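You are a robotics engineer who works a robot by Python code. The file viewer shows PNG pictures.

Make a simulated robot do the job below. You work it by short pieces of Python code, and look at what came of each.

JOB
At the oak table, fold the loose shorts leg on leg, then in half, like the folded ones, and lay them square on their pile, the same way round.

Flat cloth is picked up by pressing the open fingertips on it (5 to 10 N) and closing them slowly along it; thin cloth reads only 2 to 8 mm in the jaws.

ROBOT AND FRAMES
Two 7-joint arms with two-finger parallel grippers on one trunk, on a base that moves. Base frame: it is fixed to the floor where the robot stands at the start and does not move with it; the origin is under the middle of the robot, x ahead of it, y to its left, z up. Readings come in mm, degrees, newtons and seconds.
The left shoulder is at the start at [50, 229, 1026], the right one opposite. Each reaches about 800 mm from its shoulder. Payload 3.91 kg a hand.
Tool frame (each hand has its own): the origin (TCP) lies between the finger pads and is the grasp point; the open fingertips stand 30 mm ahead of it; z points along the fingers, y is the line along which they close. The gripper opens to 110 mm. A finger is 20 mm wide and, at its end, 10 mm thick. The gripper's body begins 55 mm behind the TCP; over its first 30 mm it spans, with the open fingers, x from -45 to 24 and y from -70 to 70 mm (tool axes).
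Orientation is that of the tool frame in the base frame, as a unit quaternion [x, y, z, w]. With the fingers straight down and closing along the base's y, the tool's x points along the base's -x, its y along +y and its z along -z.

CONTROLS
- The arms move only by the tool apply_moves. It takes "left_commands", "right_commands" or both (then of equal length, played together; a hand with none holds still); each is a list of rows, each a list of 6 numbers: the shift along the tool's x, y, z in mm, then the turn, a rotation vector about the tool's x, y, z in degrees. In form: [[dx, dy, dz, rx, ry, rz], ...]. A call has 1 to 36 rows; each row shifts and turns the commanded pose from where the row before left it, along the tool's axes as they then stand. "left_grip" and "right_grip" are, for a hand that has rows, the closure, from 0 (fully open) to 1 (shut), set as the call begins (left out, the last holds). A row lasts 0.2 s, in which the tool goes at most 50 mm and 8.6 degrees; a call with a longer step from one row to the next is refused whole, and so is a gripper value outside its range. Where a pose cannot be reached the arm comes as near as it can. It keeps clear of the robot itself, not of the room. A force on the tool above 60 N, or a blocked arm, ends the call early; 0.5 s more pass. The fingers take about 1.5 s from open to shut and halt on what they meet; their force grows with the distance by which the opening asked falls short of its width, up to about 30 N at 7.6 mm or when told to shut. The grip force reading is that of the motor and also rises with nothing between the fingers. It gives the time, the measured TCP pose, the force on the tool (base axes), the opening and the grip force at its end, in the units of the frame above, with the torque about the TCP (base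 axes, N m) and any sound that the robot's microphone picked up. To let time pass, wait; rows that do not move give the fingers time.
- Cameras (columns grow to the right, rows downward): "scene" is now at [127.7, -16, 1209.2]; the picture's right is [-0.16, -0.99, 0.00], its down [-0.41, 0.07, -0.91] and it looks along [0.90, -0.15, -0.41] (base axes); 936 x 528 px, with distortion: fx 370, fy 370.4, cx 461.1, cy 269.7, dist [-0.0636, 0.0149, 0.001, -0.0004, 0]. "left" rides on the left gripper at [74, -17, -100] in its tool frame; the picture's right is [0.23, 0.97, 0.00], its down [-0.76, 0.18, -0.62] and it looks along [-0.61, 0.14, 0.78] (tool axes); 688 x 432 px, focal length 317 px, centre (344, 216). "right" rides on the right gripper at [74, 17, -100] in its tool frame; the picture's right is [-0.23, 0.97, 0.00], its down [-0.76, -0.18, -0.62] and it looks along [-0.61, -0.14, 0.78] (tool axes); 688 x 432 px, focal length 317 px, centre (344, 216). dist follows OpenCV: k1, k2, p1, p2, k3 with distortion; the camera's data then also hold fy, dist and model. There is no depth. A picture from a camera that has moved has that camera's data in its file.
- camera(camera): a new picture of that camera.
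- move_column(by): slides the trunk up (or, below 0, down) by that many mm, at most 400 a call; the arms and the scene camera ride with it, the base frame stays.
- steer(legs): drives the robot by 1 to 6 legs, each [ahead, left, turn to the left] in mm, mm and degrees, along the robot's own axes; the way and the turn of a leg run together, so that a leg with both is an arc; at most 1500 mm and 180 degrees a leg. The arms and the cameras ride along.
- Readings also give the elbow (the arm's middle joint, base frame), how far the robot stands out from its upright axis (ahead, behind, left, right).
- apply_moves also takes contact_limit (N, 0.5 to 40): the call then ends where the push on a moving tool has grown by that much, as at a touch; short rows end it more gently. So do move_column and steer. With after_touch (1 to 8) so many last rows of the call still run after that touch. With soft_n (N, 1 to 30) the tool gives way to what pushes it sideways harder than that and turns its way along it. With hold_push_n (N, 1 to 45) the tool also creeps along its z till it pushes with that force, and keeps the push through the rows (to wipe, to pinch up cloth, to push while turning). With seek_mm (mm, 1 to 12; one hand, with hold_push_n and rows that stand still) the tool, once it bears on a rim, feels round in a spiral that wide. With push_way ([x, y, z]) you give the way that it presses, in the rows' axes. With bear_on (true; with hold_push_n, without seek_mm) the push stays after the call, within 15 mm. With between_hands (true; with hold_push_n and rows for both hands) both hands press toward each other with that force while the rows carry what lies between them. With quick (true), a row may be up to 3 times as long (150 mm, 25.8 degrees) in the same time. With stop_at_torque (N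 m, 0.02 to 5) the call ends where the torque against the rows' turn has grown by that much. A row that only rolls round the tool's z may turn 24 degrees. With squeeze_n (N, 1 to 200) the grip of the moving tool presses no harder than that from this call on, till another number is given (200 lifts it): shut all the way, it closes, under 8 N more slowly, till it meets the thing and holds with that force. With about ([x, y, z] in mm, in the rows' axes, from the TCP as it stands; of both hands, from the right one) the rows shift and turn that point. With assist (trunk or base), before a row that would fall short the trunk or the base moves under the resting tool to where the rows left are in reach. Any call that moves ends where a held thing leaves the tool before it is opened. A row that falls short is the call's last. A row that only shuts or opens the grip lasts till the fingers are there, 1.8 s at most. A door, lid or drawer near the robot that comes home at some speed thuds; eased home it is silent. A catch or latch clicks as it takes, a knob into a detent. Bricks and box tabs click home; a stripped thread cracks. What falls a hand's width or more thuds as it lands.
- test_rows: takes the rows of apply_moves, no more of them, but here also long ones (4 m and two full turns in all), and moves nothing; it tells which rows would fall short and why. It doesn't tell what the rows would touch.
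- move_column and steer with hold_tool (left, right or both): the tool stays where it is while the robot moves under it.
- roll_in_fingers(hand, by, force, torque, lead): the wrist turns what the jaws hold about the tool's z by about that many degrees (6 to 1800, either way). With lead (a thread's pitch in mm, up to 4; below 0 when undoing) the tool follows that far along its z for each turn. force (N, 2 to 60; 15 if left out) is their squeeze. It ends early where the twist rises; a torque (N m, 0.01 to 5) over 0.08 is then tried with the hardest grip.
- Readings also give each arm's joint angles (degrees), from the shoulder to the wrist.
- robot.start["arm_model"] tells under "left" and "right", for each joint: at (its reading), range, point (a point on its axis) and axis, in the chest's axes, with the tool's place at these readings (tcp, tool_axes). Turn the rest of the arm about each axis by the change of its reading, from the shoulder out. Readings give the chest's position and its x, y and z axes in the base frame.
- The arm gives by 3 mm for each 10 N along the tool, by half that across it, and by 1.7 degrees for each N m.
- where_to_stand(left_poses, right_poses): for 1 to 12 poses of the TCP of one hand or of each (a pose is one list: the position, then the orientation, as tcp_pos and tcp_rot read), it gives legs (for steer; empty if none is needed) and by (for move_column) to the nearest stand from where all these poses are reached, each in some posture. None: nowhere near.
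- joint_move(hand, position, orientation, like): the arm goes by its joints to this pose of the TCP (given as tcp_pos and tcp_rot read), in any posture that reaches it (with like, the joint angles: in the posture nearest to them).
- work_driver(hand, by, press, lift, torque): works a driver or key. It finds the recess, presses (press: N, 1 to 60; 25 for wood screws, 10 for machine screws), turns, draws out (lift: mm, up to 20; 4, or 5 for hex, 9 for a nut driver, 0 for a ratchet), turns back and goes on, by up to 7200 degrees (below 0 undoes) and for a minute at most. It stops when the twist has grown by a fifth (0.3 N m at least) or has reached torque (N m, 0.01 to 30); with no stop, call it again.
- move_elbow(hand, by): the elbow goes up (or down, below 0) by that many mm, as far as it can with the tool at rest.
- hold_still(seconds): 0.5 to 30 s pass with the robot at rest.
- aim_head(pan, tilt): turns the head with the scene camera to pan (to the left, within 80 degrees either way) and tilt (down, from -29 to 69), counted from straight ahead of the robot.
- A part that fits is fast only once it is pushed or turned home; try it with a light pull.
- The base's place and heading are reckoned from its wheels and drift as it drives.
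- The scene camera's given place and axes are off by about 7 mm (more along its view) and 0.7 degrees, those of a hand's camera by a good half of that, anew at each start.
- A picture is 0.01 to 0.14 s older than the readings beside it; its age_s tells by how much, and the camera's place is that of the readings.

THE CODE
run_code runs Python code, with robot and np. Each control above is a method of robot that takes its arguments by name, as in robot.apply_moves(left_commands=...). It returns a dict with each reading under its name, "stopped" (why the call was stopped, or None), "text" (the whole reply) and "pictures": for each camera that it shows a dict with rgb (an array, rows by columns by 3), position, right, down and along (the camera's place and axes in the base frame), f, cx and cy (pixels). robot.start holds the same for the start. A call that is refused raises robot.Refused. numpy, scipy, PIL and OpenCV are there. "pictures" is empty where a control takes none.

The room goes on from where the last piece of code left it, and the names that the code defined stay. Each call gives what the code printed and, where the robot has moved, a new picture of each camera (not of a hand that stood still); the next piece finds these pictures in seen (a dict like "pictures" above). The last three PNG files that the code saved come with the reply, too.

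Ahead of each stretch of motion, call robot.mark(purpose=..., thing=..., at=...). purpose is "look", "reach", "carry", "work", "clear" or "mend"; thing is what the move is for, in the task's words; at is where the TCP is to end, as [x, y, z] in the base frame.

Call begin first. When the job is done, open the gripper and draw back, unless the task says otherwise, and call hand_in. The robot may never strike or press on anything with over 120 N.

Request:
begin()

```text
The code runs in /workdir/runs/start0.
time_s: 0.0
left_tcp_pos: [520.4, 145.7, 1087.2]
left_tcp_rot: [-0.001, 1.0, 0.004, 0.002]
left_wrist_force: [0.0, 0.0, 0.0]
left_torque: [0.0, 0.0, 0.0]
left_finger_gap: 109.9
left_finger_force: 0.0
left_joint angles: [132.8, 18.6, -118.8, 63.6, -49.5, 98.3, -142.5]
left_elbow: [276.1, 311.0, 1222.2]
right_tcp_pos: [354.1, -218.2, 1110.5]
right_tcp_rot: [0.001, 1.0, 0.002, -0.002]
right_wrist_force: [0.0, 0.0, 0.0]
right_torque: [0.0, 0.0, 0.0]
right_finger_gap: 109.9
right_finger_force: 0.0
right_joint angles: [153.8, 45.2, -118.7, 103.1, -44.7, 101.2, -128.7]
right_elbow: [161.1, -436.9, 1227.9]
trunk travel left (down, up): [-246.0, 257.0]
robot x, y, heading: [0.6, -1.3, -0.1]
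stands out: [570.0, 300.0, 380.0, 510.0]
chest position: [0.1, -0.1, 1025.4]
chest axes: [[1.0, 0.0, 0.0], [0.0, 1.0, 0.0], [0.0, 0.0, 1.0]]
head pan, tilt: [-9.2, 24.3]
at 0 s; pictures: scene, right, left
```

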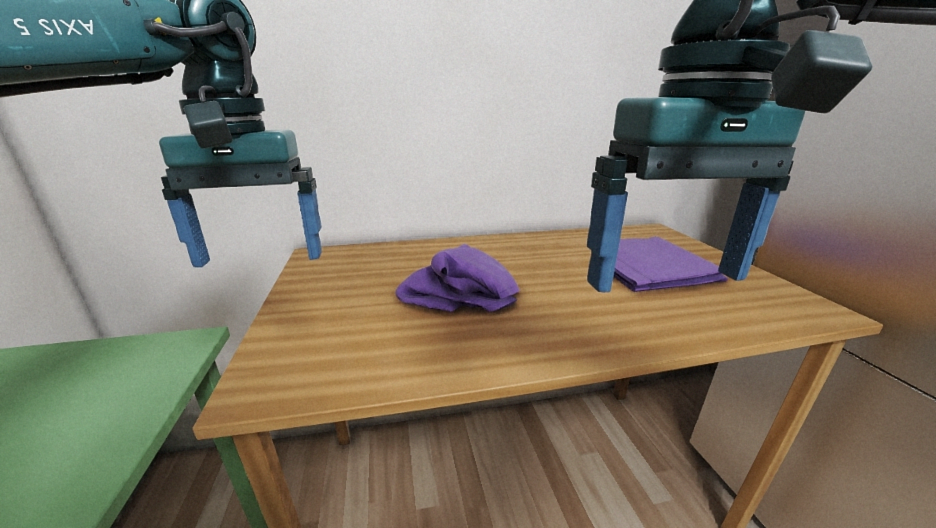

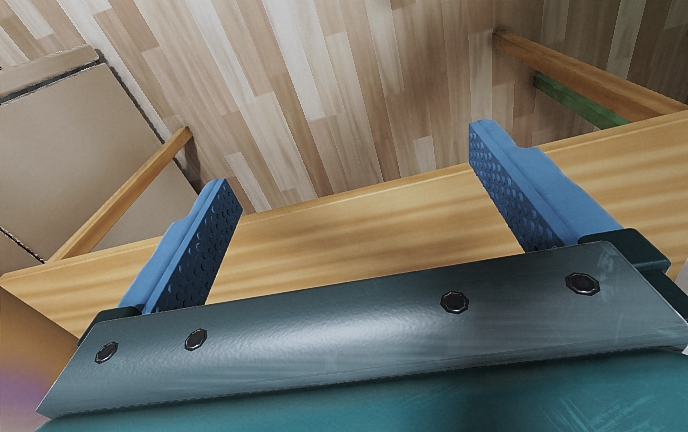

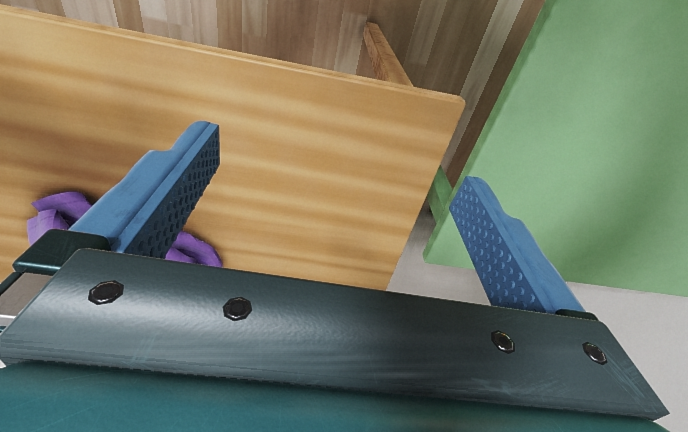

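```python
import numpy as np, cv2, json
from PIL import Image
print(robot.start.keys())
for k,v in robot.start['pictures'].items():
    print(k,{a:(b if a!='rgb' else b.shape) for a,b in v.items()})
print(robot.start['arm_model'])
sc=robot.start['pictures']['scene']
im=Image.fromarray(sc['rgb'])
im.crop((370,200,780,340)).resize((1640,560),Image.LANCZOS).save('a.png')
```

```text
dict_keys(['stopped', 'text', 'time_s', 'left_tcp_pos', 'left_tcp_rot', 'left_wrist_force', 'left_torque', 'left_finger_gap', 'left_finger_force', 'left_joint angles', 'left_elbow', 'right_tcp_pos', 'right_tcp_rot', 'right_wrist_force', 'right_torque', 'right_finger_gap', 'right_finger_force', 'right_joint angles', 'right_elbow', 'trunk travel left (down, up)', 'robot x, y, heading', 'stands out', 'chest position', 'chest axes', 'head pan, tilt', 'pictures', 'arm_model'])
scene {'position': array([ 127.7,  -16. , 1209.2]), 'right': array([-0.1603, -0.9871,  0.    ]), 'down': array([-0.4067,  0.0661, -0.9112]), 'along': array([ 0.8994, -0.1461, -0.4121]), 'f': 370.0, 'cx': 461.1, 'cy': 269.7, 'fy': 370.4, 'dist': array([-0.0636,  0.0149,  0.001 , -0.0004,  0.    ]), 'model': 'radial', 'age_s': 0.047, 'rgb': (528, 936, 3)}
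right {'position': array([ 280.7, -201.4, 1211.5]), 'right': array([0.2292, 0.9734, 0.0022]), 'down': array([ 0.7633, -0.1811,  0.6202]), 'along': array([ 0.6041, -0.1404, -0.7845]), 'f': 317.0, 'cx': 344.0, 'cy': 216.0, 'age_s': 0.027, 'rgb': (432, 688, 3)}
left {'position': array([ 445.8,  127.2, 1187.1]), 'right': array([-0.2299,  0.9732,  0.0076]), 'down': array([0.7593, 0.1744, 0.6269]), 'along': array([ 0.6088,  0.1499, -0.7791]), 'f': 317.0, 'cx': 344.0, 'cy': 216.0, 'age_s': 0.029, 'rgb': (432, 688, 3)}
{'left': {'at': [132.82, 18.65, -118.76, 63.58, -49.53, 98.28, -142.5], 'range': [[-66.0, 170.0], [-23.0, 147.0], [-147.0, 147.0], [2.0, 144.0], [-164.0, 164.0], [-115.0, 115.0], [-172.0, 172.0]], 'point': [[50.0, 164.6, 0.0], [50.0, 229.0, 0.0], [114.6, 258.7, 59.9], [276.1, 311.5, 196.4], [359.3, 266.9, 222.9], [519.7, 144.1, 251.7], [519.8, 144.6, 196.7]], 'axis': [[0.0, -1.0, 0.0], [-0.6797, 0.0, 0.7335], [-0.695, -0.3197, -0.644], [0.483, 0.4558, -0.7476], [-0.7862, 0.6016, -0.1412], [0.6067, 0.7949, 0.0085], [-0.0029, -0.0084, 1.0]], 'slides': [False, False, False, False, False, False, False], 'tcp': [520.2, 145.7, 61.7], 'tool_axes': [[-1.0, -0.0026, -0.0029], [-0.0026, 1.0, 0.0084], [0.0029, 0.0084, -1.0]]}, 'right': {'at': [153.76, 45.21, -118.66, 103.14, -44.72, 101.16, -128.75], 'range': [[-66.0, 170.0], [-23.0, 147.0], [-147.0, 147.0], [2.0, 144.0], [-164.0, 164.0], [-115.0, 115.0], [-172.0, 172.0]], 'point': [[50.0, -164.6, 0.0], [50.0, -229.0, 0.0], [79.0, -295.0, 58.8], [160.7, -436.6, 202.8], [229.1, -374.4, 235.3], [354.8, -218.6, 274.8], [354.7, -218.5, 219.8]], 'axis': [[0.0, -1.0, 0.0], [0.8969, 0.0, -0.4422], [0.3116, -0.7096, 0.6319], [-0.6365, 0.3379, 0.6933], [0.6162, 0.7634, 0.1937], [-0.7786, 0.6275, 0.0042], [-0.0031, 0.0028, -1.0]], 'slides':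 [False, False, False, False, False, False, False], 'tcp': [354.2, -218.1, 84.8], 'tool_axes': [[-1.0, 0.0021, 0.0031], [0.0021, 1.0, 0.0028], [-0.0031, 0.0028, -1.0]]}}
at 0 s; pictures: a.png
```

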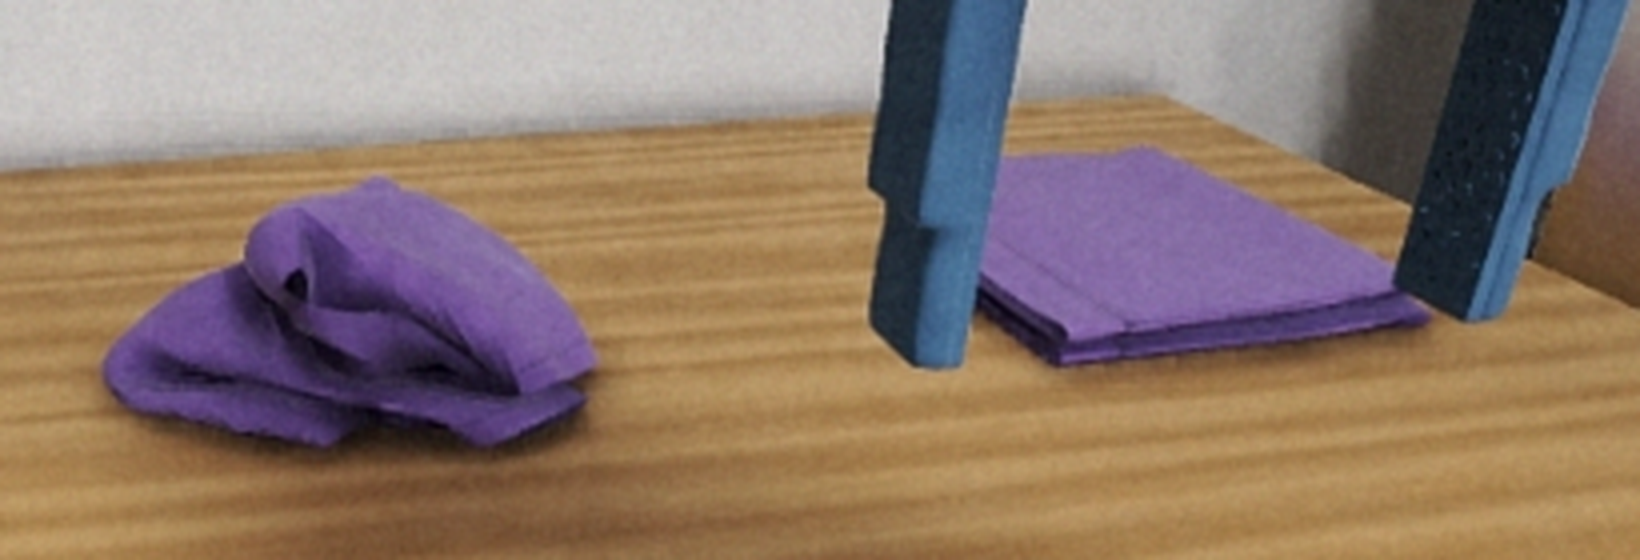

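```python
from scipy.spatial.transform import Rotation as Rot
def ray(p,u,v):
    K=np.array([[p['f'],0,p['cx']],[0,p.get('fy',p['f']),p['cy']],[0,0,1.]])
    d=p.get('dist',None)
    if d is None: x=(u-p['cx'])/p['f']; y=(v-p['cy'])/p['f']
    else:
        x,y=cv2.undistortPointsIter(np.array([[[u,v]]],float),K,np.array(d),None,None,(3,50,1e-9))[0,0]
    r=x*p['right']+y*p['down']+p['along']
    return np.array(p['position'],float),r/np.linalg.norm(r)
def onz(p,u,v,z):
    o,r=ray(p,u,v); return o+r*(z-o[2])/r[2]
def proj(p,P):
    P=np.atleast_2d(np.array(P,float))-p['position']
    X=np.stack([P@p['right'],P@p['down'],P@p['along']],1)
    x=X[:,0]/X[:,2]; y=X[:,1]/X[:,2]
    d=p.get('dist',None)
    if d is not None:
        k1,k2,p1,p2,k3=d; r2=x*x+y*y; s=1+k1*r2+k2*r2**2+k3*r2**3
        x,y=x*s+2*p1*x*y+p2*(r2+2*x*x), y*s+p1*(r2+2*y*y)+2*p2*x*y
    return np.stack([p['f']*x+p['cx'],p.get('fy',p['f'])*y+p['cy']],1)
def tri(*obs):
    A=np.zeros((3,3));b=np.zeros(3);rs=[]
    for p,u,v in obs:
        o,r=ray(p,u,v);M=np.eye(3)-np.outer(r,r);A+=M;b+=M@o;rs.append((o,M))
    P=np.linalg.solve(A,b)
    return P.round(1),[round(float(np.linalg.norm(M@(P-o))),1) for o,M in rs]
S=robot.start['pictures']
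print(tri((S['scene'],194,427),(S['left'],465,99)))
print(tri((S['scene'],881,325),(S['right'],2,275)))
for z in (720,740,760,780):
    print(z,[onz(S['scene'],u,v,z).round() for u,v in [(194,427),(881,325),(661,224),(295,249),(457,295),(636,290),(728,280),(657,238)]])
```

```text
(array([536.3, 292.1, 813.5]), [4.4, 4.4])
(array([ 550.9, -880.6,  843.9]), [6.8, 6.8])
720 [array([633., 359., 720.]), array([  692., -1188.,   720.]), array([ 1547., -1166.,   720.]), array([1479.,  390.,  720.]), array([1028., -151.,  720.]), array([ 974., -667.,  720.]), array([ 987., -999.,  720.]), array([ 1377., -1023.,   720.])]
740 [array([612., 344., 740.]), array([  669., -1140.,   740.]), array([ 1489., -1119.,   740.]), array([1424.,  373.,  740.]), array([ 992., -145.,  740.]), array([ 939., -641.,  740.]), array([ 952., -959.,  740.]), array([1325., -982.,  740.])]
760 [array([592., 328., 760.]), array([  646., -1092.,   760.]), array([ 1431., -1072.,   760.]), array([1369.,  356.,  760.]), array([ 955., -140.,  760.]), array([ 905., -614.,  760.]), array([ 916., -919.,  760.]), array([1274., -941.,  760.])]
780 [array([571., 313., 780.]), array([  623., -1044.,   780.]), array([ 1373., -1025.,   780.]), array([1313.,  340.,  780.]), array([ 918., -134.,  780.]), array([ 870., -587.,  780.]), array([ 881., -878.,  780.]), array([1223., -900.,  780.])]
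at 0 s; pictures: none, as the robot has not moved
```

```python
def topview(p,z,x0,x1,y0,y1,s=1.0,grid=100,fn=None):
    # image: up = +x, right = -y
    H=int((x1-x0)*s);W=int((y1-y0)*s)
    xs=x1-np.arange(H)/s; ys=y1-np.arange(W)/s
    X,Y=np.meshgrid(xs,ys,indexing='ij')
    P=np.stack([X.ravel(),Y.ravel(),np.full(X.size,z)],1)
    uv=proj(p,P).astype(np.float32)
    dep=(P-p['position'])@p['along']
    uv[dep<20]=-10
    out=cv2.remap(p['rgb'],uv[:,0].reshape(H,W),uv[:,1].reshape(H,W),cv2.INTER_CUBIC)
    out=np.ascontiguousarray(out)
    if grid:
        ov=out.copy()
        for x in np.arange(np.ceil(x0/grid)*grid,x1,grid):
            r=int((x1-x)*s);cv2.line(ov,(0,r),(W,r),(255,255,255),1)
        for y in np.arange(np.ceil(y0/grid)*grid,y1,grid):
            c=int((y1-y)*s);cv2.line(ov,(c,0),(c,H),(255,255,255),1)
        out=cv2.addWeighted(ov,0.3,out,0.7,0)
        for x in np.arange(np.ceil(x0/grid)*grid,x1,grid):
            r=int((x1-x)*s);cv2.putText(out,str(int(x)),(2,r-2),0,0.45,(0,255,255),1)
        for y in np.arange(np.ceil(y0/grid)*grid,y1,grid):
            c=int((y1-y)*s);cv2.putText(out,str(int(y)),(c+2,12),0,0.45,(0,255,255),1)
    if fn: Image.fromarray(out).save(fn)
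    return out
topview(S['scene'],815,400,1400,-1100,500,0.9,fn='a.png');
for z in (810,815,820,830):
    print(z,[onz(S['scene'],u,v,z).round() for u,v in [(194,427),(881,325),(661,224),(295,249)]], onz(S['left'],465,99,z).round(),onz(S['left'],0,8,z).round(), onz(S['right'],2,275,z).round(),onz(S['right'],686,112,z).round())
```

```text
810 [array([540., 290., 810.]), array([ 588., -972.,  810.]), array([1286., -954.,  810.]), array([1230.,  315.,  810.])] [536. 298. 810.] [ 559. -194.  810.] [ 579. -933.  810.] [526. 193. 810.]
815 [array([535., 286., 815.]), array([ 582., -960.,  815.]), array([1272., -943.,  815.]), array([1217.,  311.,  815.])] [535. 296. 815.] [ 558. -190.  815.] [ 575. -924.  815.] [522. 188. 815.]
820 [array([530., 282., 820.]), array([ 577., -948.,  820.]), array([1257., -931.,  820.]), array([1203.,  307.,  820.])] [534. 294. 820.] [ 556. -185.  820.] [ 572. -915.  820.] [519. 184. 820.]
830 [array([519., 275., 830.]), array([ 565., -924.,  830.]), array([1228., -907.,  830.]), array([1175.,  298.,  830.])] [531. 289. 830.] [ 553. -177.  830.] [ 564. -897.  830.] [513. 174. 830.]
at 0 s; pictures: a.png
```

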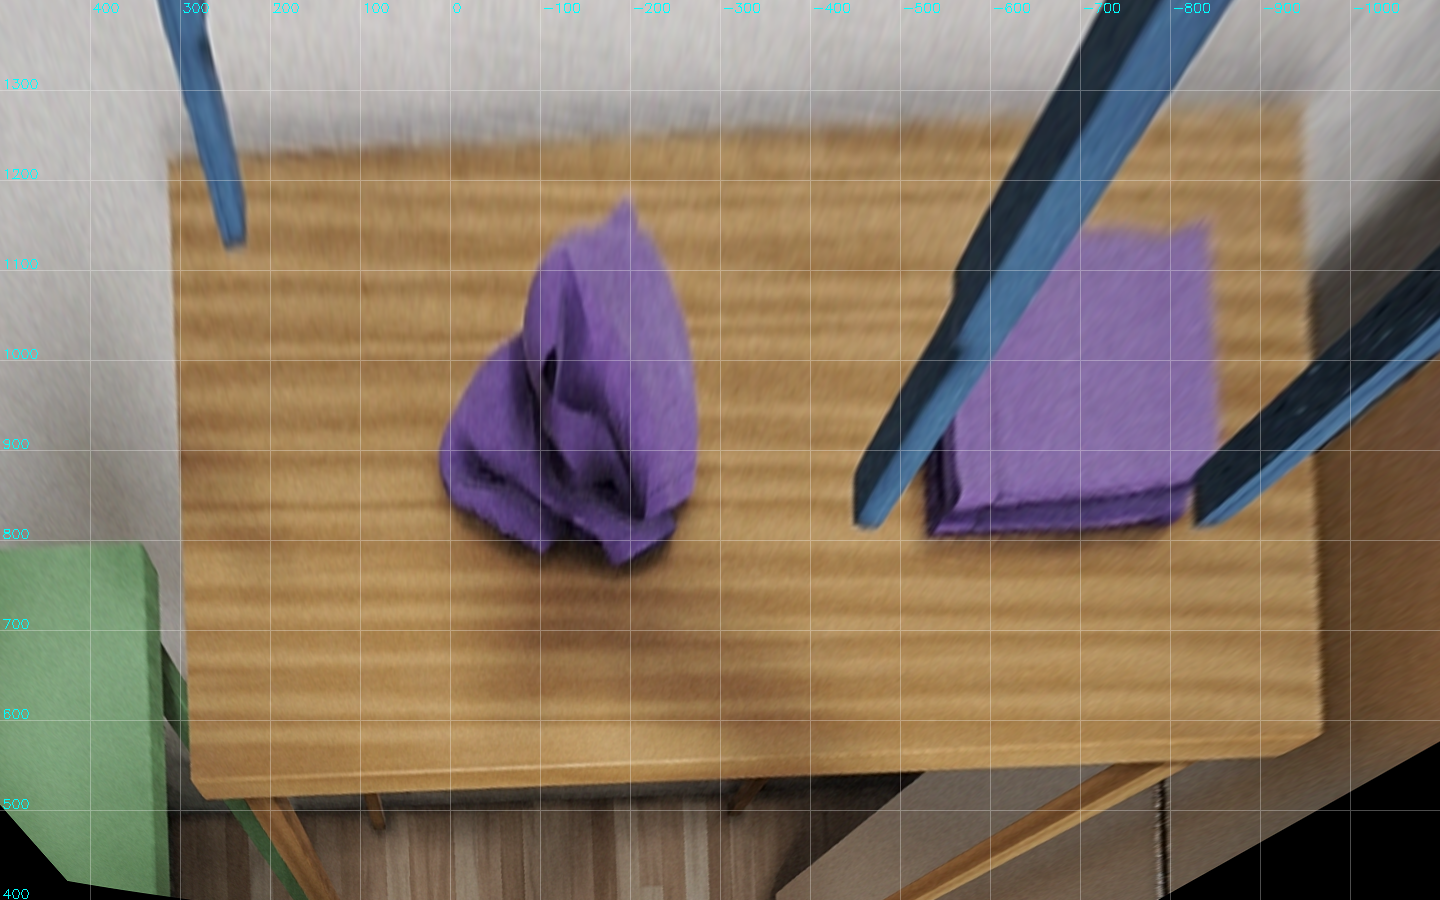

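```python
def show(r,keys=None):
    print('stopped:',r['stopped'])
    for k in r:
        if k in('text','pictures','stopped','chest axes'):continue
        if keys and not any(s in k for s in keys):continue
        print(' ',k,r[k])
robot.mark(purpose='reach',thing='loose shorts',at=[820,-40,1287])
r=robot.move_column(by=200)
r=robot.steer(legs=[[290,-200,2]])
show(r)
r=robot.aim_head(pan=-12,tilt=52)
show(r,['head','robot'])
```

```text
stopped: None
  time_s 5.8
  left_tcp_pos [810.9, -28.0, 1286.9]
  left_tcp_rot [-0.021, 1.0, 0.005, 0.002]
  left_wrist_force [-0.2, 0.3, -0.5]
  left_torque [-0.05, -0.03, 0.0]
  left_finger_gap 109.9
  left_finger_force 0.1
  left_joint angles [132.9, 18.6, -118.9, 63.7, -49.4, 98.2, -142.5]
  left_elbow [560.1, 128.1, 1422.1]
  right_tcp_pos [659.8, -398.6, 1309.9]
  right_tcp_rot [-0.019, 1.0, 0.002, -0.002]
  right_wrist_force [0.2, -0.3, 0.0]
  right_torque [0.04, 0.02, -0.01]
  right_finger_gap 109.9
  right_finger_force 0.1
  right_joint angles [153.8, 45.2, -118.8, 103.2, -44.7, 101.1, -128.8]
  right_elbow [474.9, -623.8, 1428.0]
  trunk travel left (down, up) [-445.0, 58.0]
  robot x, y, heading [301.0, -195.0, 2.2]
  stands out [570.0, 300.0, 380.0, 510.0]
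  chest position [297.0, -194.8, 1225.3]
  head pan, tilt [-9.2, 24.3]
stopped: None
  robot x, y, heading [301.2, -195.2, 2.2]
  head pan, tilt [-12.0, 52.0]
at 7 s; pictures: scene, right, left
```

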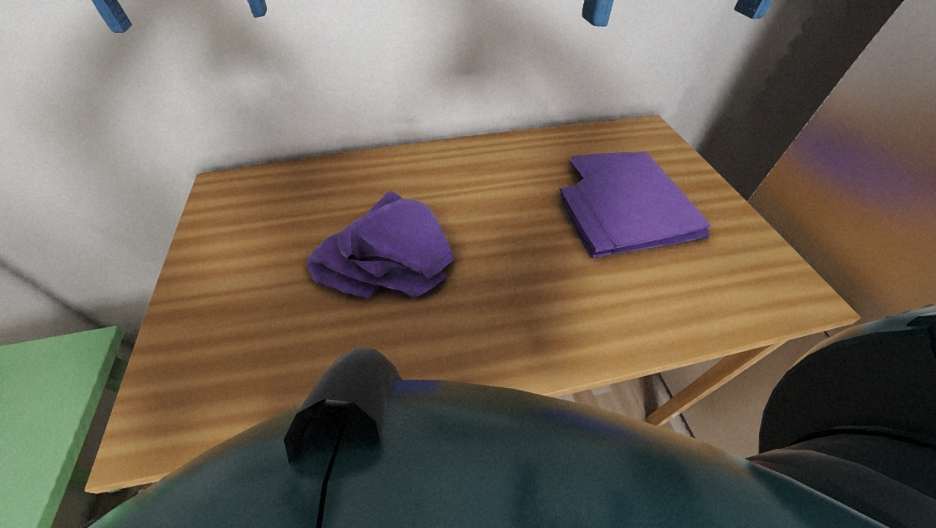

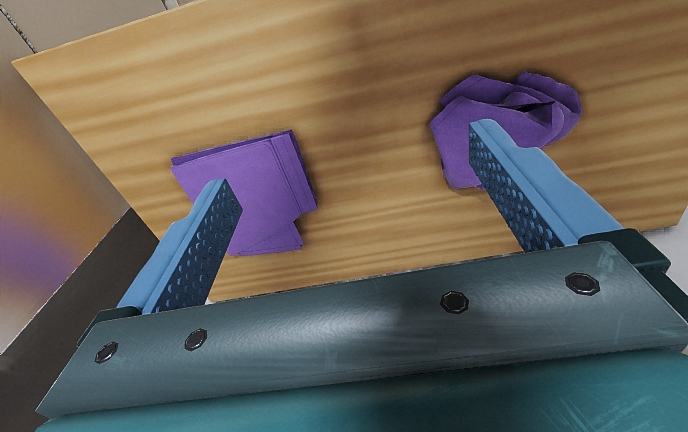

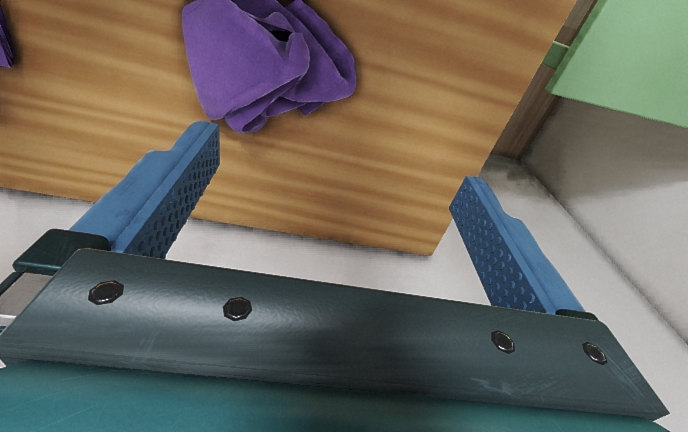

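```python
V1=dict(seen)
def crop(p,box,k,fn=None,gamma=1.0,rot=0,ticks=True):
    a=p['rgb'] if isinstance(p,dict) else p
    im=Image.fromarray(a).crop(box).resize((int((box[2]-box[0])*k),int((box[3]-box[1])*k)),Image.BICUBIC)
    a=np.array(im).astype(float)/255
    a=(a**gamma*255).astype(np.uint8).copy()
    if ticks:
        st=20 if k>=4 else 50
        for u in range((box[0]//st+1)*st,box[2],st):
            c=int((u+0.5-box[0])*k);cv2.line(a,(c,0),(c,8),(0,255,255),1);cv2.putText(a,str(u),(c+2,18),0,0.4,(0,255,255),1)
        for v in range((box[1]//st+1)*st,box[3],st):
            c=int((v+0.5-box[1])*k);cv2.line(a,(0,c),(8,c),(0,255,255),1);cv2.putText(a,str(v),(10,c+4),0,0.4,(0,255,255),1)
    if fn:Image.fromarray(a).save(fn)
    return a
def avgpic(cam,n=6):
    ps=[robot.camera(camera=cam)['pictures'][cam] for i in range(n)]
    p=dict(ps[-1]);p['rgb']=np.mean([q['rgb'].astype(float) for q in ps],0).round().astype(np.uint8);return p
V1={c:avgpic(c) for c in('scene','left','right')}
a=crop(V1['scene'],(295,175,470,310),5,gamma=0.7);b=crop(V1['scene'],(545,135,720,270),5,gamma=0.7)
Image.fromarray(np.hstack([a,b])).save('a.png')
a=crop(V1['left'],(170,0,370,150),4.5,gamma=0.7);b=crop(V1['right'],(410,55,610,205),4.5,gamma=0.7)
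Image.fromarray(np.hstack([a,b])).save('b.png')
crop(V1['right'],(160,115,330,270),6,'c.png',gamma=0.7);
```

```text
at 7 s; pictures: a.png, b.png, c.png
```

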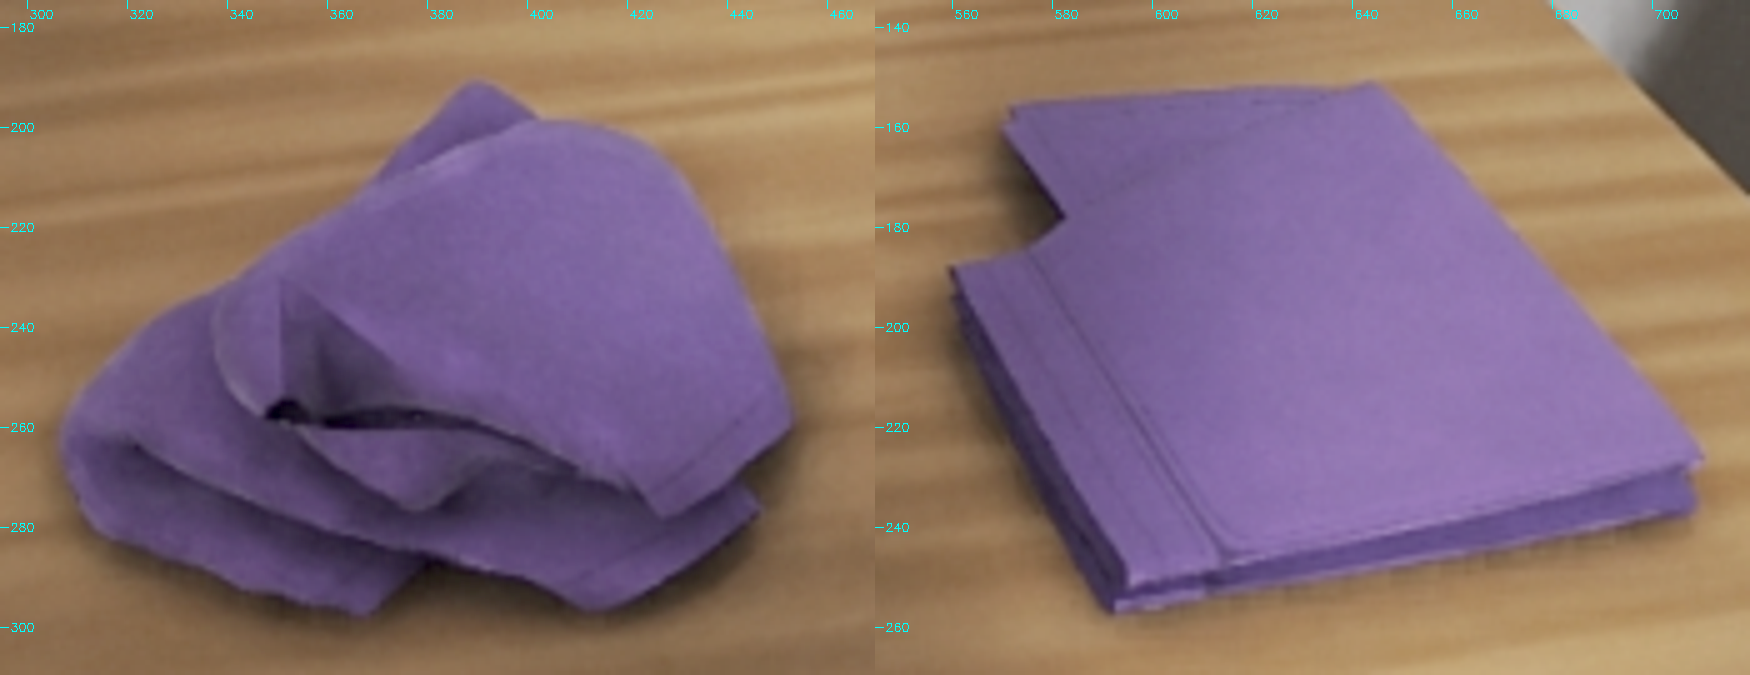

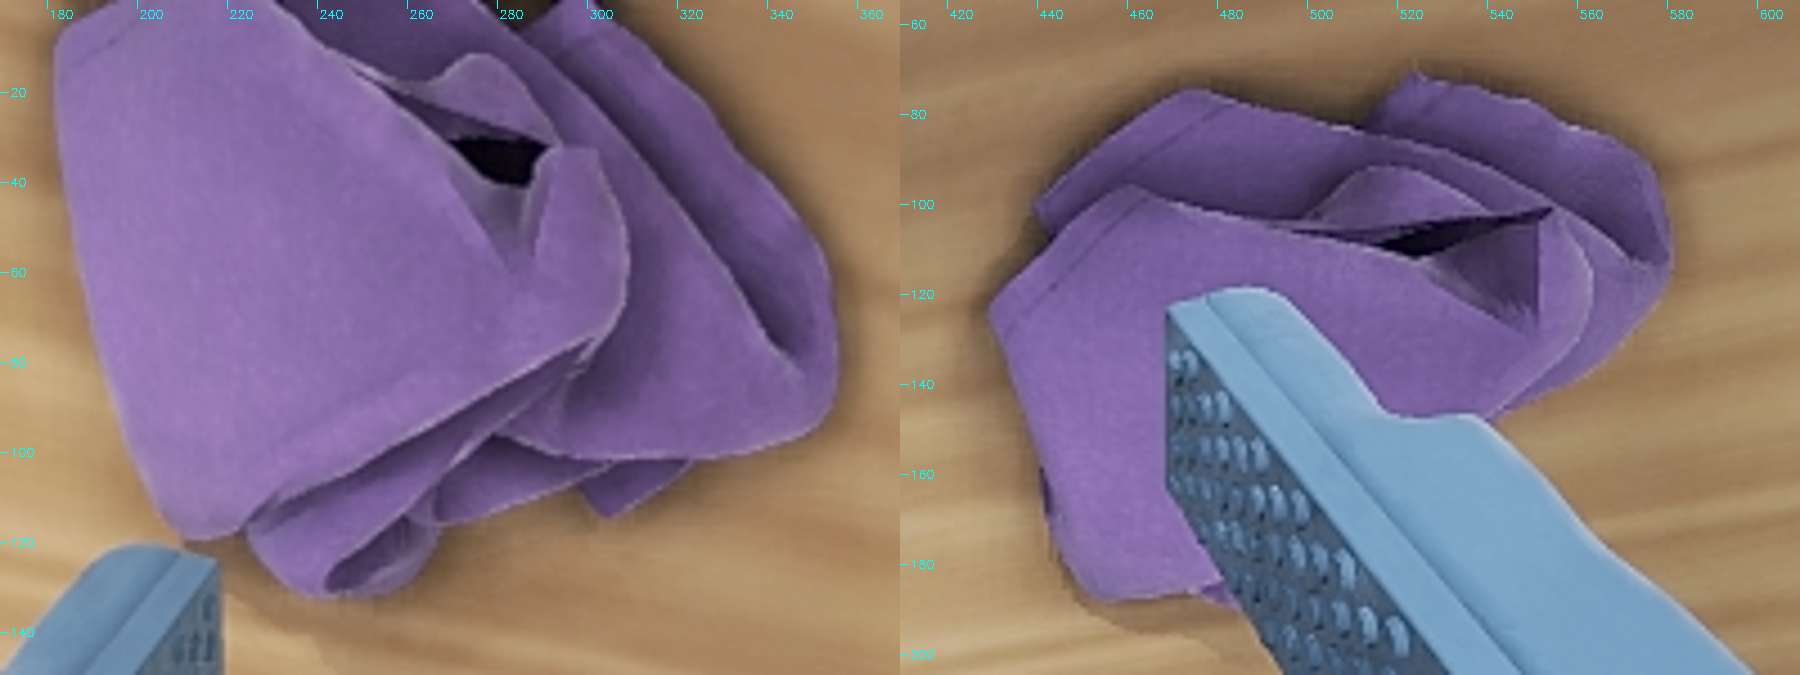

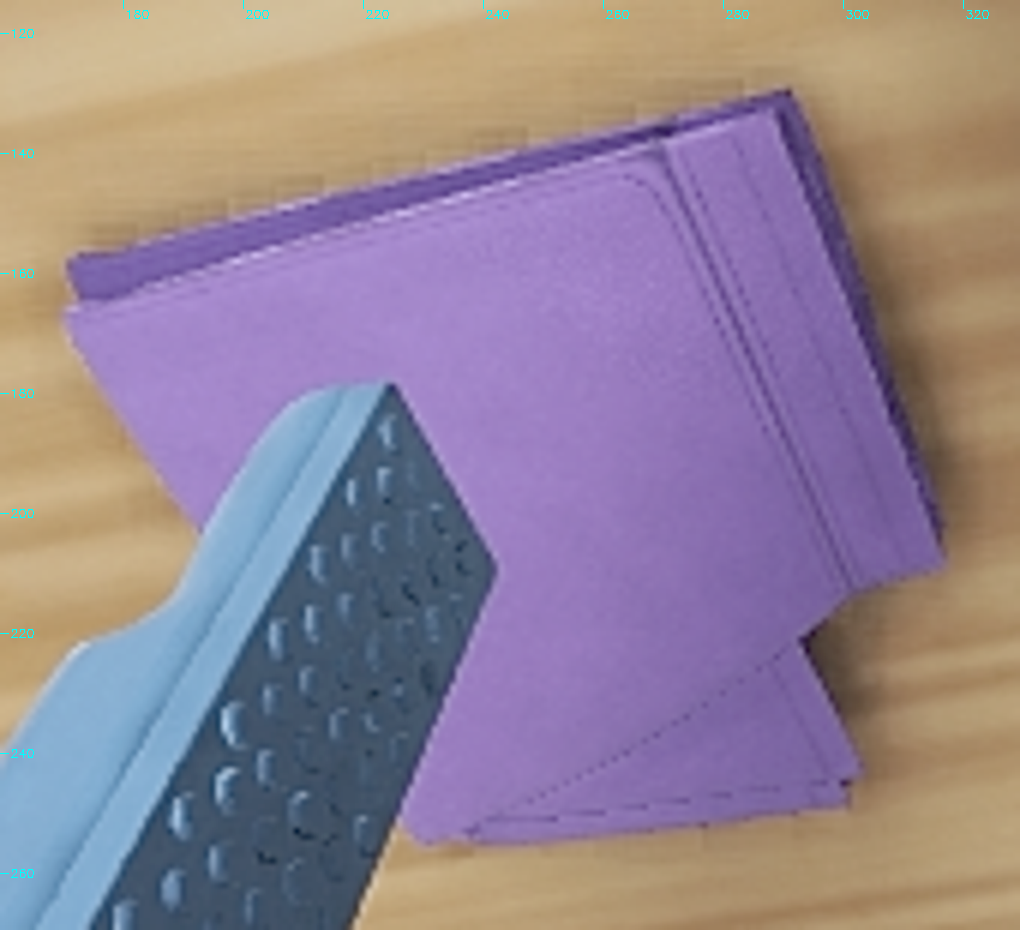

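```python
s,l,rr=V1['scene'],V1['left'],V1['right']
for k,p in V1.items(): print(k,p['position'],p['along'])
print('table near right',tri((s,860,318),(rr,12,62)))
print('table far left',tri((s,197,174),(l,432,255)))
print('table far right',tri((s,658,115),(rr,208,303)))
pts={'wb near top':((595,252),(288,133)),'wb near low':((592,257),(291,129.5)),'wb far':((559.5,187.5),(317,208.5)),'fold near top':((710,226),(170,166)),'fold near low':((709,236),(170.5,157.5)),'hem far':((570,159.5),(303,243)),'hem far2':((571.5,156),(301,248)),'fold far':((645,151),(228,255))}
for k,(a,b) in pts.items(): print(k,tri((s,*a),(rr,*b)))
pts={'c1':((427,278),(460,95.5)),'c2':((452.5,260),(429,124)),'c3':((413,296.5),(474,74)),'c4':((446,277),(439,101)),'c5':((367,297),(524,70.5))}
for k,(a,b) in pts.items(): print(k,tri((s,*a),(rr,*b)))
a=topview(s,820,500,1300,-1000,350,1.2,fn='a.png')
a=topview(s,840,750,1150,-850,-450,2,grid=50);b=topview(rr,840,750,1150,-850,-450,2,grid=50)
Image.fromarray(np.hstack([a,b])).save('b.png')
```

```text
scene [ 405.3 -206.9 1364.7] [ 0.6067 -0.1032 -0.7882]
left [ 737.3  -49.6 1386.9] [ 0.6023  0.174  -0.7791]
right [ 585.6 -384.5 1411.2] [ 0.6093 -0.1162 -0.7844]
table near right (array([ 604.3, -984.7,  804. ]), [2.3, 2.3])
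table far left (array([1263. ,  338.4,  795.1]), [6.2, 6.2])
table far right (array([1311.3, -953.5,  806.8]), [0.5, 0.5])
wb near top (array([ 814.9, -537.4,  831.4]), [0.4, 0.4])
wb near low (array([ 813. , -532.9,  820.2]), [0.3, 0.3])
wb far (array([ 991.7, -523.3,  846.4]), [0.2, 0.2])
fold near top (array([ 829.6, -787.4,  848.1]), [0.7, 0.7])
fold near low (array([ 820.3, -790.5,  828.1]), [0.9, 0.9])
hem far (array([1088. , -583.1,  844.9]), [0.8, 0.8])
hem far2 (array([1106.3, -594.1,  841.3]), [1.3, 1.3])
fold far (array([1088.1, -776.3,  849.4]), [0.4, 0.4])
c1 (array([ 805.1, -213.7,  833.6]), [0.8, 0.8])
c2 (array([ 856.3, -266.5,  813.2]), [0.4, 0.4])
c3 (array([ 777.7, -185.7,  820.2]), [2.0, 2.0])
c4 (array([ 812.5, -248. ,  819.8]), [0.1, 0.1])
c5 (array([ 784.2, -106.1,  830.2]), [0.8, 0.8])
at 7 s; pictures: a.png, b.png
```

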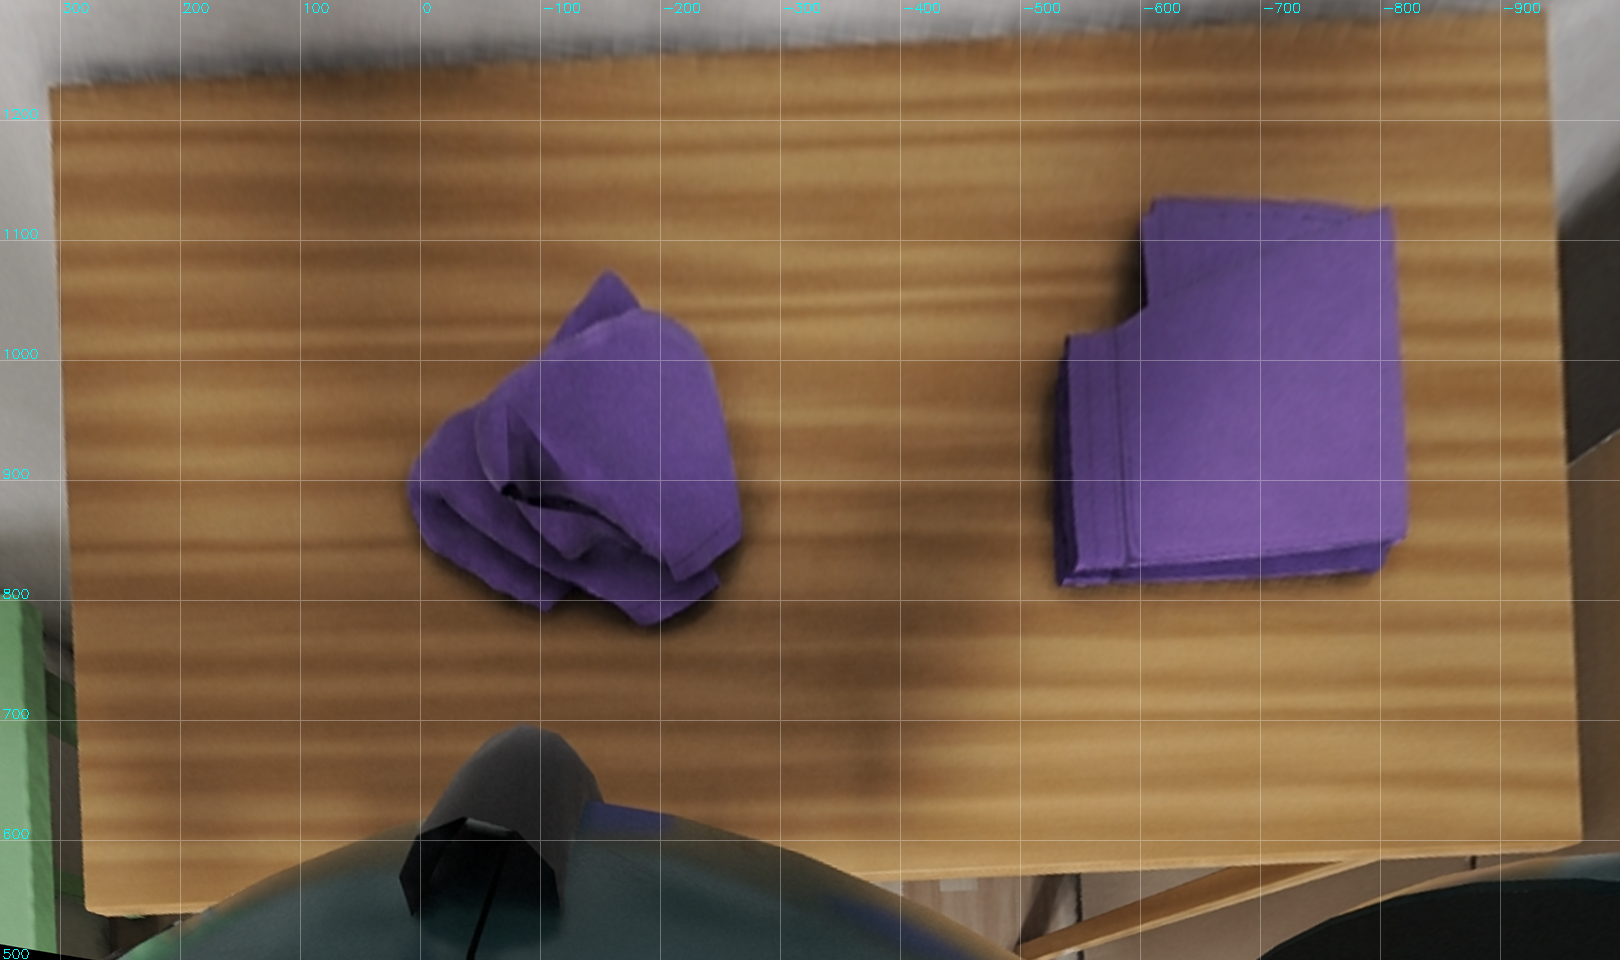

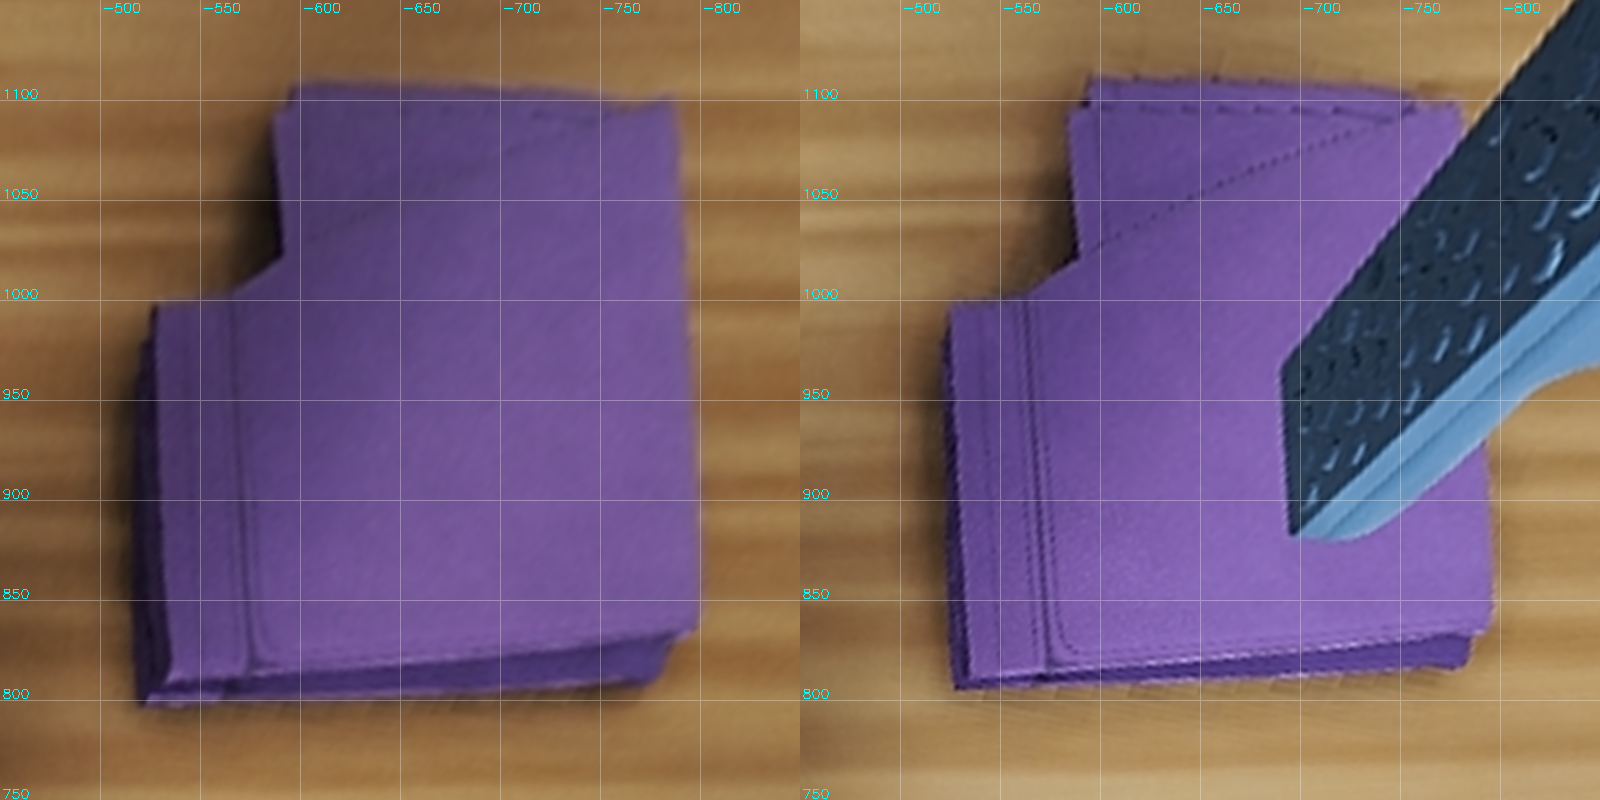

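```python
from scipy.spatial.transform import Slerp
ST={}
def upd(r):
    for k,v in r.items():
        if k not in('text','pictures'): ST[k]=v
    return r
upd(r)
def pose(h): return np.array(ST[h+'_tcp_pos'],float),Rot.from_quat(ST[h+'_tcp_rot'])
RD=Rot.from_quat([0,1,0,0])
def ori(yaw=0,fwd=0,left=0):
    # fingers down, turned by yaw about base z; then leaned so the fingertips point fwd (+x) / left (+y)
    return Rot.from_rotvec(np.radians([left,-fwd,0]))*Rot.from_euler('z',yaw,degrees=True)*RD
def mkR(z,y):
    z=np.array(z,float);z/=np.linalg.norm(z);y=np.array(y,float);y-=z*(y@z);y/=np.linalg.norm(y)
    return Rot.from_matrix(np.stack([np.cross(y,z),y,z],1))
def torows(p0,R0,ps):
    rows=[]
    for p,R in ps:
        rows.append([*R0.inv().apply(np.array(p)-p0),*np.degrees((R0.inv()*R).as_rotvec())]);p0,R0=np.array(p,float),R
    return [[float(x) for x in w] for w in rows]
def plan(L=None,R=None,step=40,ang=7.5):
    # L,R: equally long lists of (pos,Rot or None) waypoints
    W={h:w for h,w in(('left',L),('right',R)) if w}
    cur={h:pose(h) for h in W};out={h:[] for h in W}
    for i in range(len(next(iter(W.values())))):
        n=1;tg={}
        st=step[i] if isinstance(step,(list,tuple)) else step
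        for h in W:
            p,q=W[h][i];p=cur[h][0] if p is None else np.array(p,float);q=cur[h][1] if q is None else q;tg[h]=(p,q)
            n=max(n,int(np.ceil(np.linalg.norm(p-cur[h][0])/st-1e-6)),int(np.ceil(np.degrees((cur[h][1].inv()*q).magnitude())/ang-1e-6)))
        for h in W:
            sl=Slerp([0,1],Rot.concatenate([cur[h][1],tg[h][1]]))
            for k in range(1,n+1): out[h].append((cur[h][0]+(tg[h][0]-cur[h][0])*k/n,sl(k/n)))
            cur[h]=tg[h]
    return {h+'_commands':torows(*pose(h),out[h]) for h in W}
def brief(r):
    print('t',r['time_s'],'stopped:',r['stopped'])
    for h in('left','right'):
        print(' ',h,r[h+'_tcp_pos'],'z',Rot.from_quat(r[h+'_tcp_rot']).apply([0,0,1]).round(2),'y',Rot.from_quat(r[h+'_tcp_rot']).apply([0,1,0]).round(2),'F',r[h+'_wrist_force'],'gap',r[h+'_finger_gap'],r[h+'_finger_force'],'J',np.round(r[h+'_joint angles']).astype(int).tolist(),'elb',r[h+'_elbow'])
    print('  chest',r['chest position'],r['robot x, y, heading'])
    ex=[l for l in r['text'].split('\n') if not any(l.startswith(k) for k in r)]
    if ex: print('  ',ex)
def go(L=None,R=None,step=40,ang=7.5,**kw):
    c=plan(L,R,step,ang);n=len(next(iter(c.values())))
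    for i in range(0,n,36):
        r=upd(robot.apply_moves(**{k:v[i:i+36] for k,v in c.items()},**kw))
        if r['stopped']:break
    brief(r);return r
def test(L=None,R=None,step=40,ang=7.5):
    c=plan(L,R,step,ang)
    if len(next(iter(c.values())))>36: c=plan(L,R,120,22)
    print(robot.test_rows(**c)['text'])
test(L=[([870,-115,1085],ori(0))])
robot.mark(purpose='reach',thing='loose shorts',at=[870,-115,1085])
r=go(L=[([870,-115,1085],ori(0))])
V2={c:avgpic(c) for c in('scene','left')}
crop(V2['left'],(150,0,520,270),4,'a.png',gamma=0.7);
```

```text
every row is in reach
t 8.7 stopped: None
  left [870.2, -116.1, 1084.7] z [-0.01 -0.   -1.  ] y [-0.  1. -0.] F [-0.4, 0.0, 0.0] gap 109.9 0.0 J [111, 5, -122, 56, -55, 78, -141] elb [631.0, 59.1, 1324.0]
  right [659.8, -398.4, 1310.2] z [-0.  0. -1.] y [-0.04  1.    0.  ] F [-0.1, 0.5, 0.3] gap 109.9 0.0 J [154, 45, -119, 103, -45, 101, -129] elb [474.9, -623.8, 1428.0]
  chest [297.0, -194.6, 1225.4] [301.3, -195.2, 2.2]
at 9 s; pictures: scene, left, a.png
```

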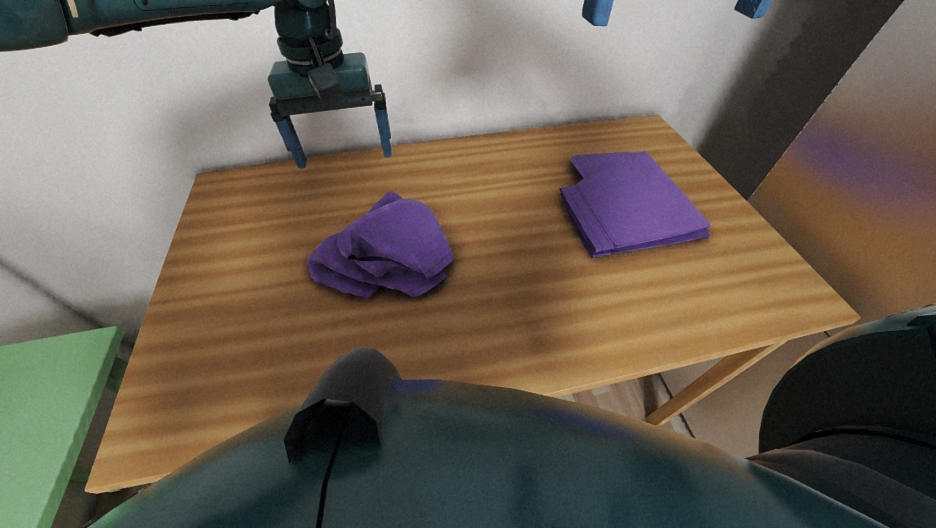

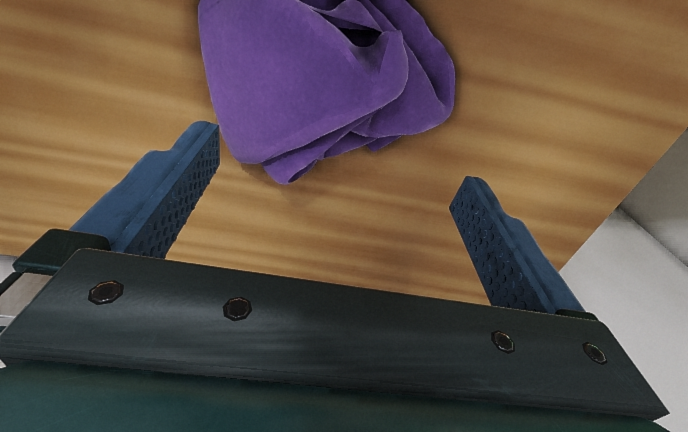

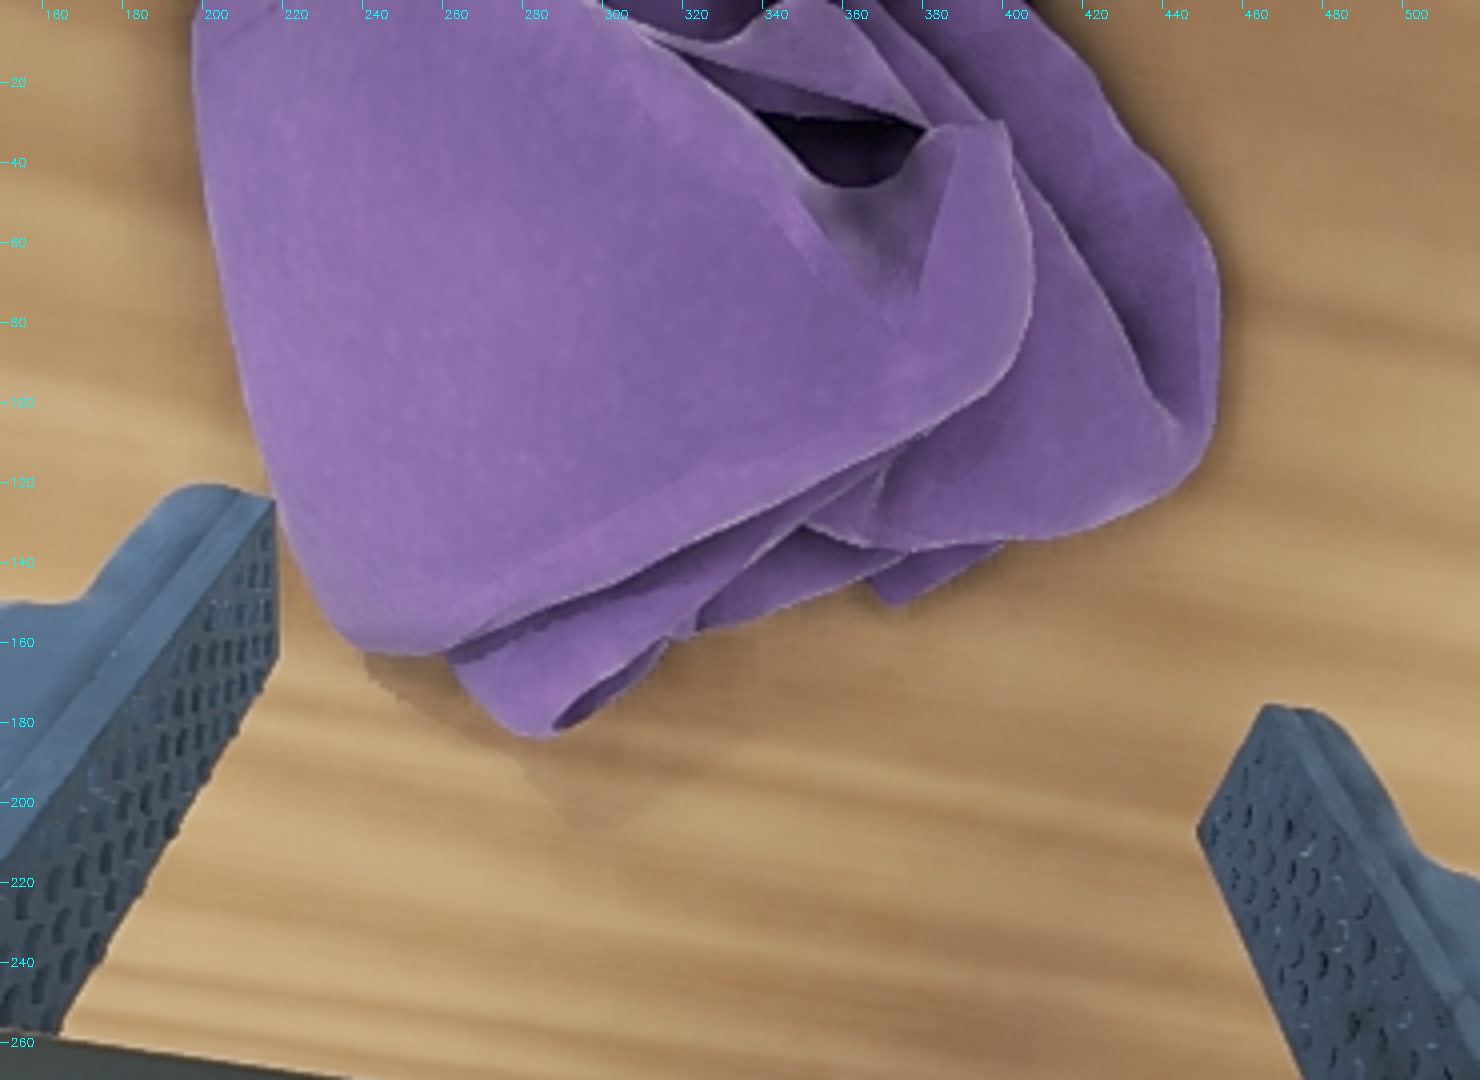

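```python
def enh(p,box,k,fn=None,g=5,sig=4):
    a=p['rgb'].astype(np.float32);gr=np.log(a.mean(2)+8)
    hp=gr-cv2.GaussianBlur(gr,(0,0),sig)
    base=(a/255)**0.6
    out=np.clip(base*np.clip(1+g*hp,0.2,1.8)[...,None],0,1)
    return crop((out*255).astype(np.uint8),box,k,fn)
l2=avgpic('left',16);s2=avgpic('scene',16);r2=avgpic('right',16)
enh(l2,(180,0,470,200),5,'a.png')
enh(s2,(295,180,470,310),8,'b.png',sig=3)
enh(r2,(415,55,595,205),8,'c.png',sig=3)
for k,(a,b) in {'pk':((400,30.5),(302,33)),'hole l':((381,31),(291,31)),'far':((285,184),(245,132)),'low':((372,151),(305,114))}.items(): print(k,tri((l2,*a),(l,*b)))
print(tri((l2,400,30.5),(s2,348,257),(r2,554.5,101)))
print(tri((l2,285,184),(s2,390,191)))
print(tri((l2,250,162),(s2,412,199)))
```

```text
pk (array([825.9, -80.7, 891. ]), [0.1, 0.1])
hole l (array([829.1, -95.5, 888.5]), [1.2, 1.2])
far (array([1010.3, -153.2,  861.5]), [4.0, 4.0])
low (array([969. , -56. , 812.5]), [1.4, 1.4])
(array([823. , -83.7, 895.6]), [3.3, 3.9, 4.0])
(array([1009.6, -159.1,  870. ]), [3.7, 3.7])
(array([1001.5, -203. ,  849.6]), [2.0, 2.0])
at 9 s; pictures: a.png, b.png, c.png
```

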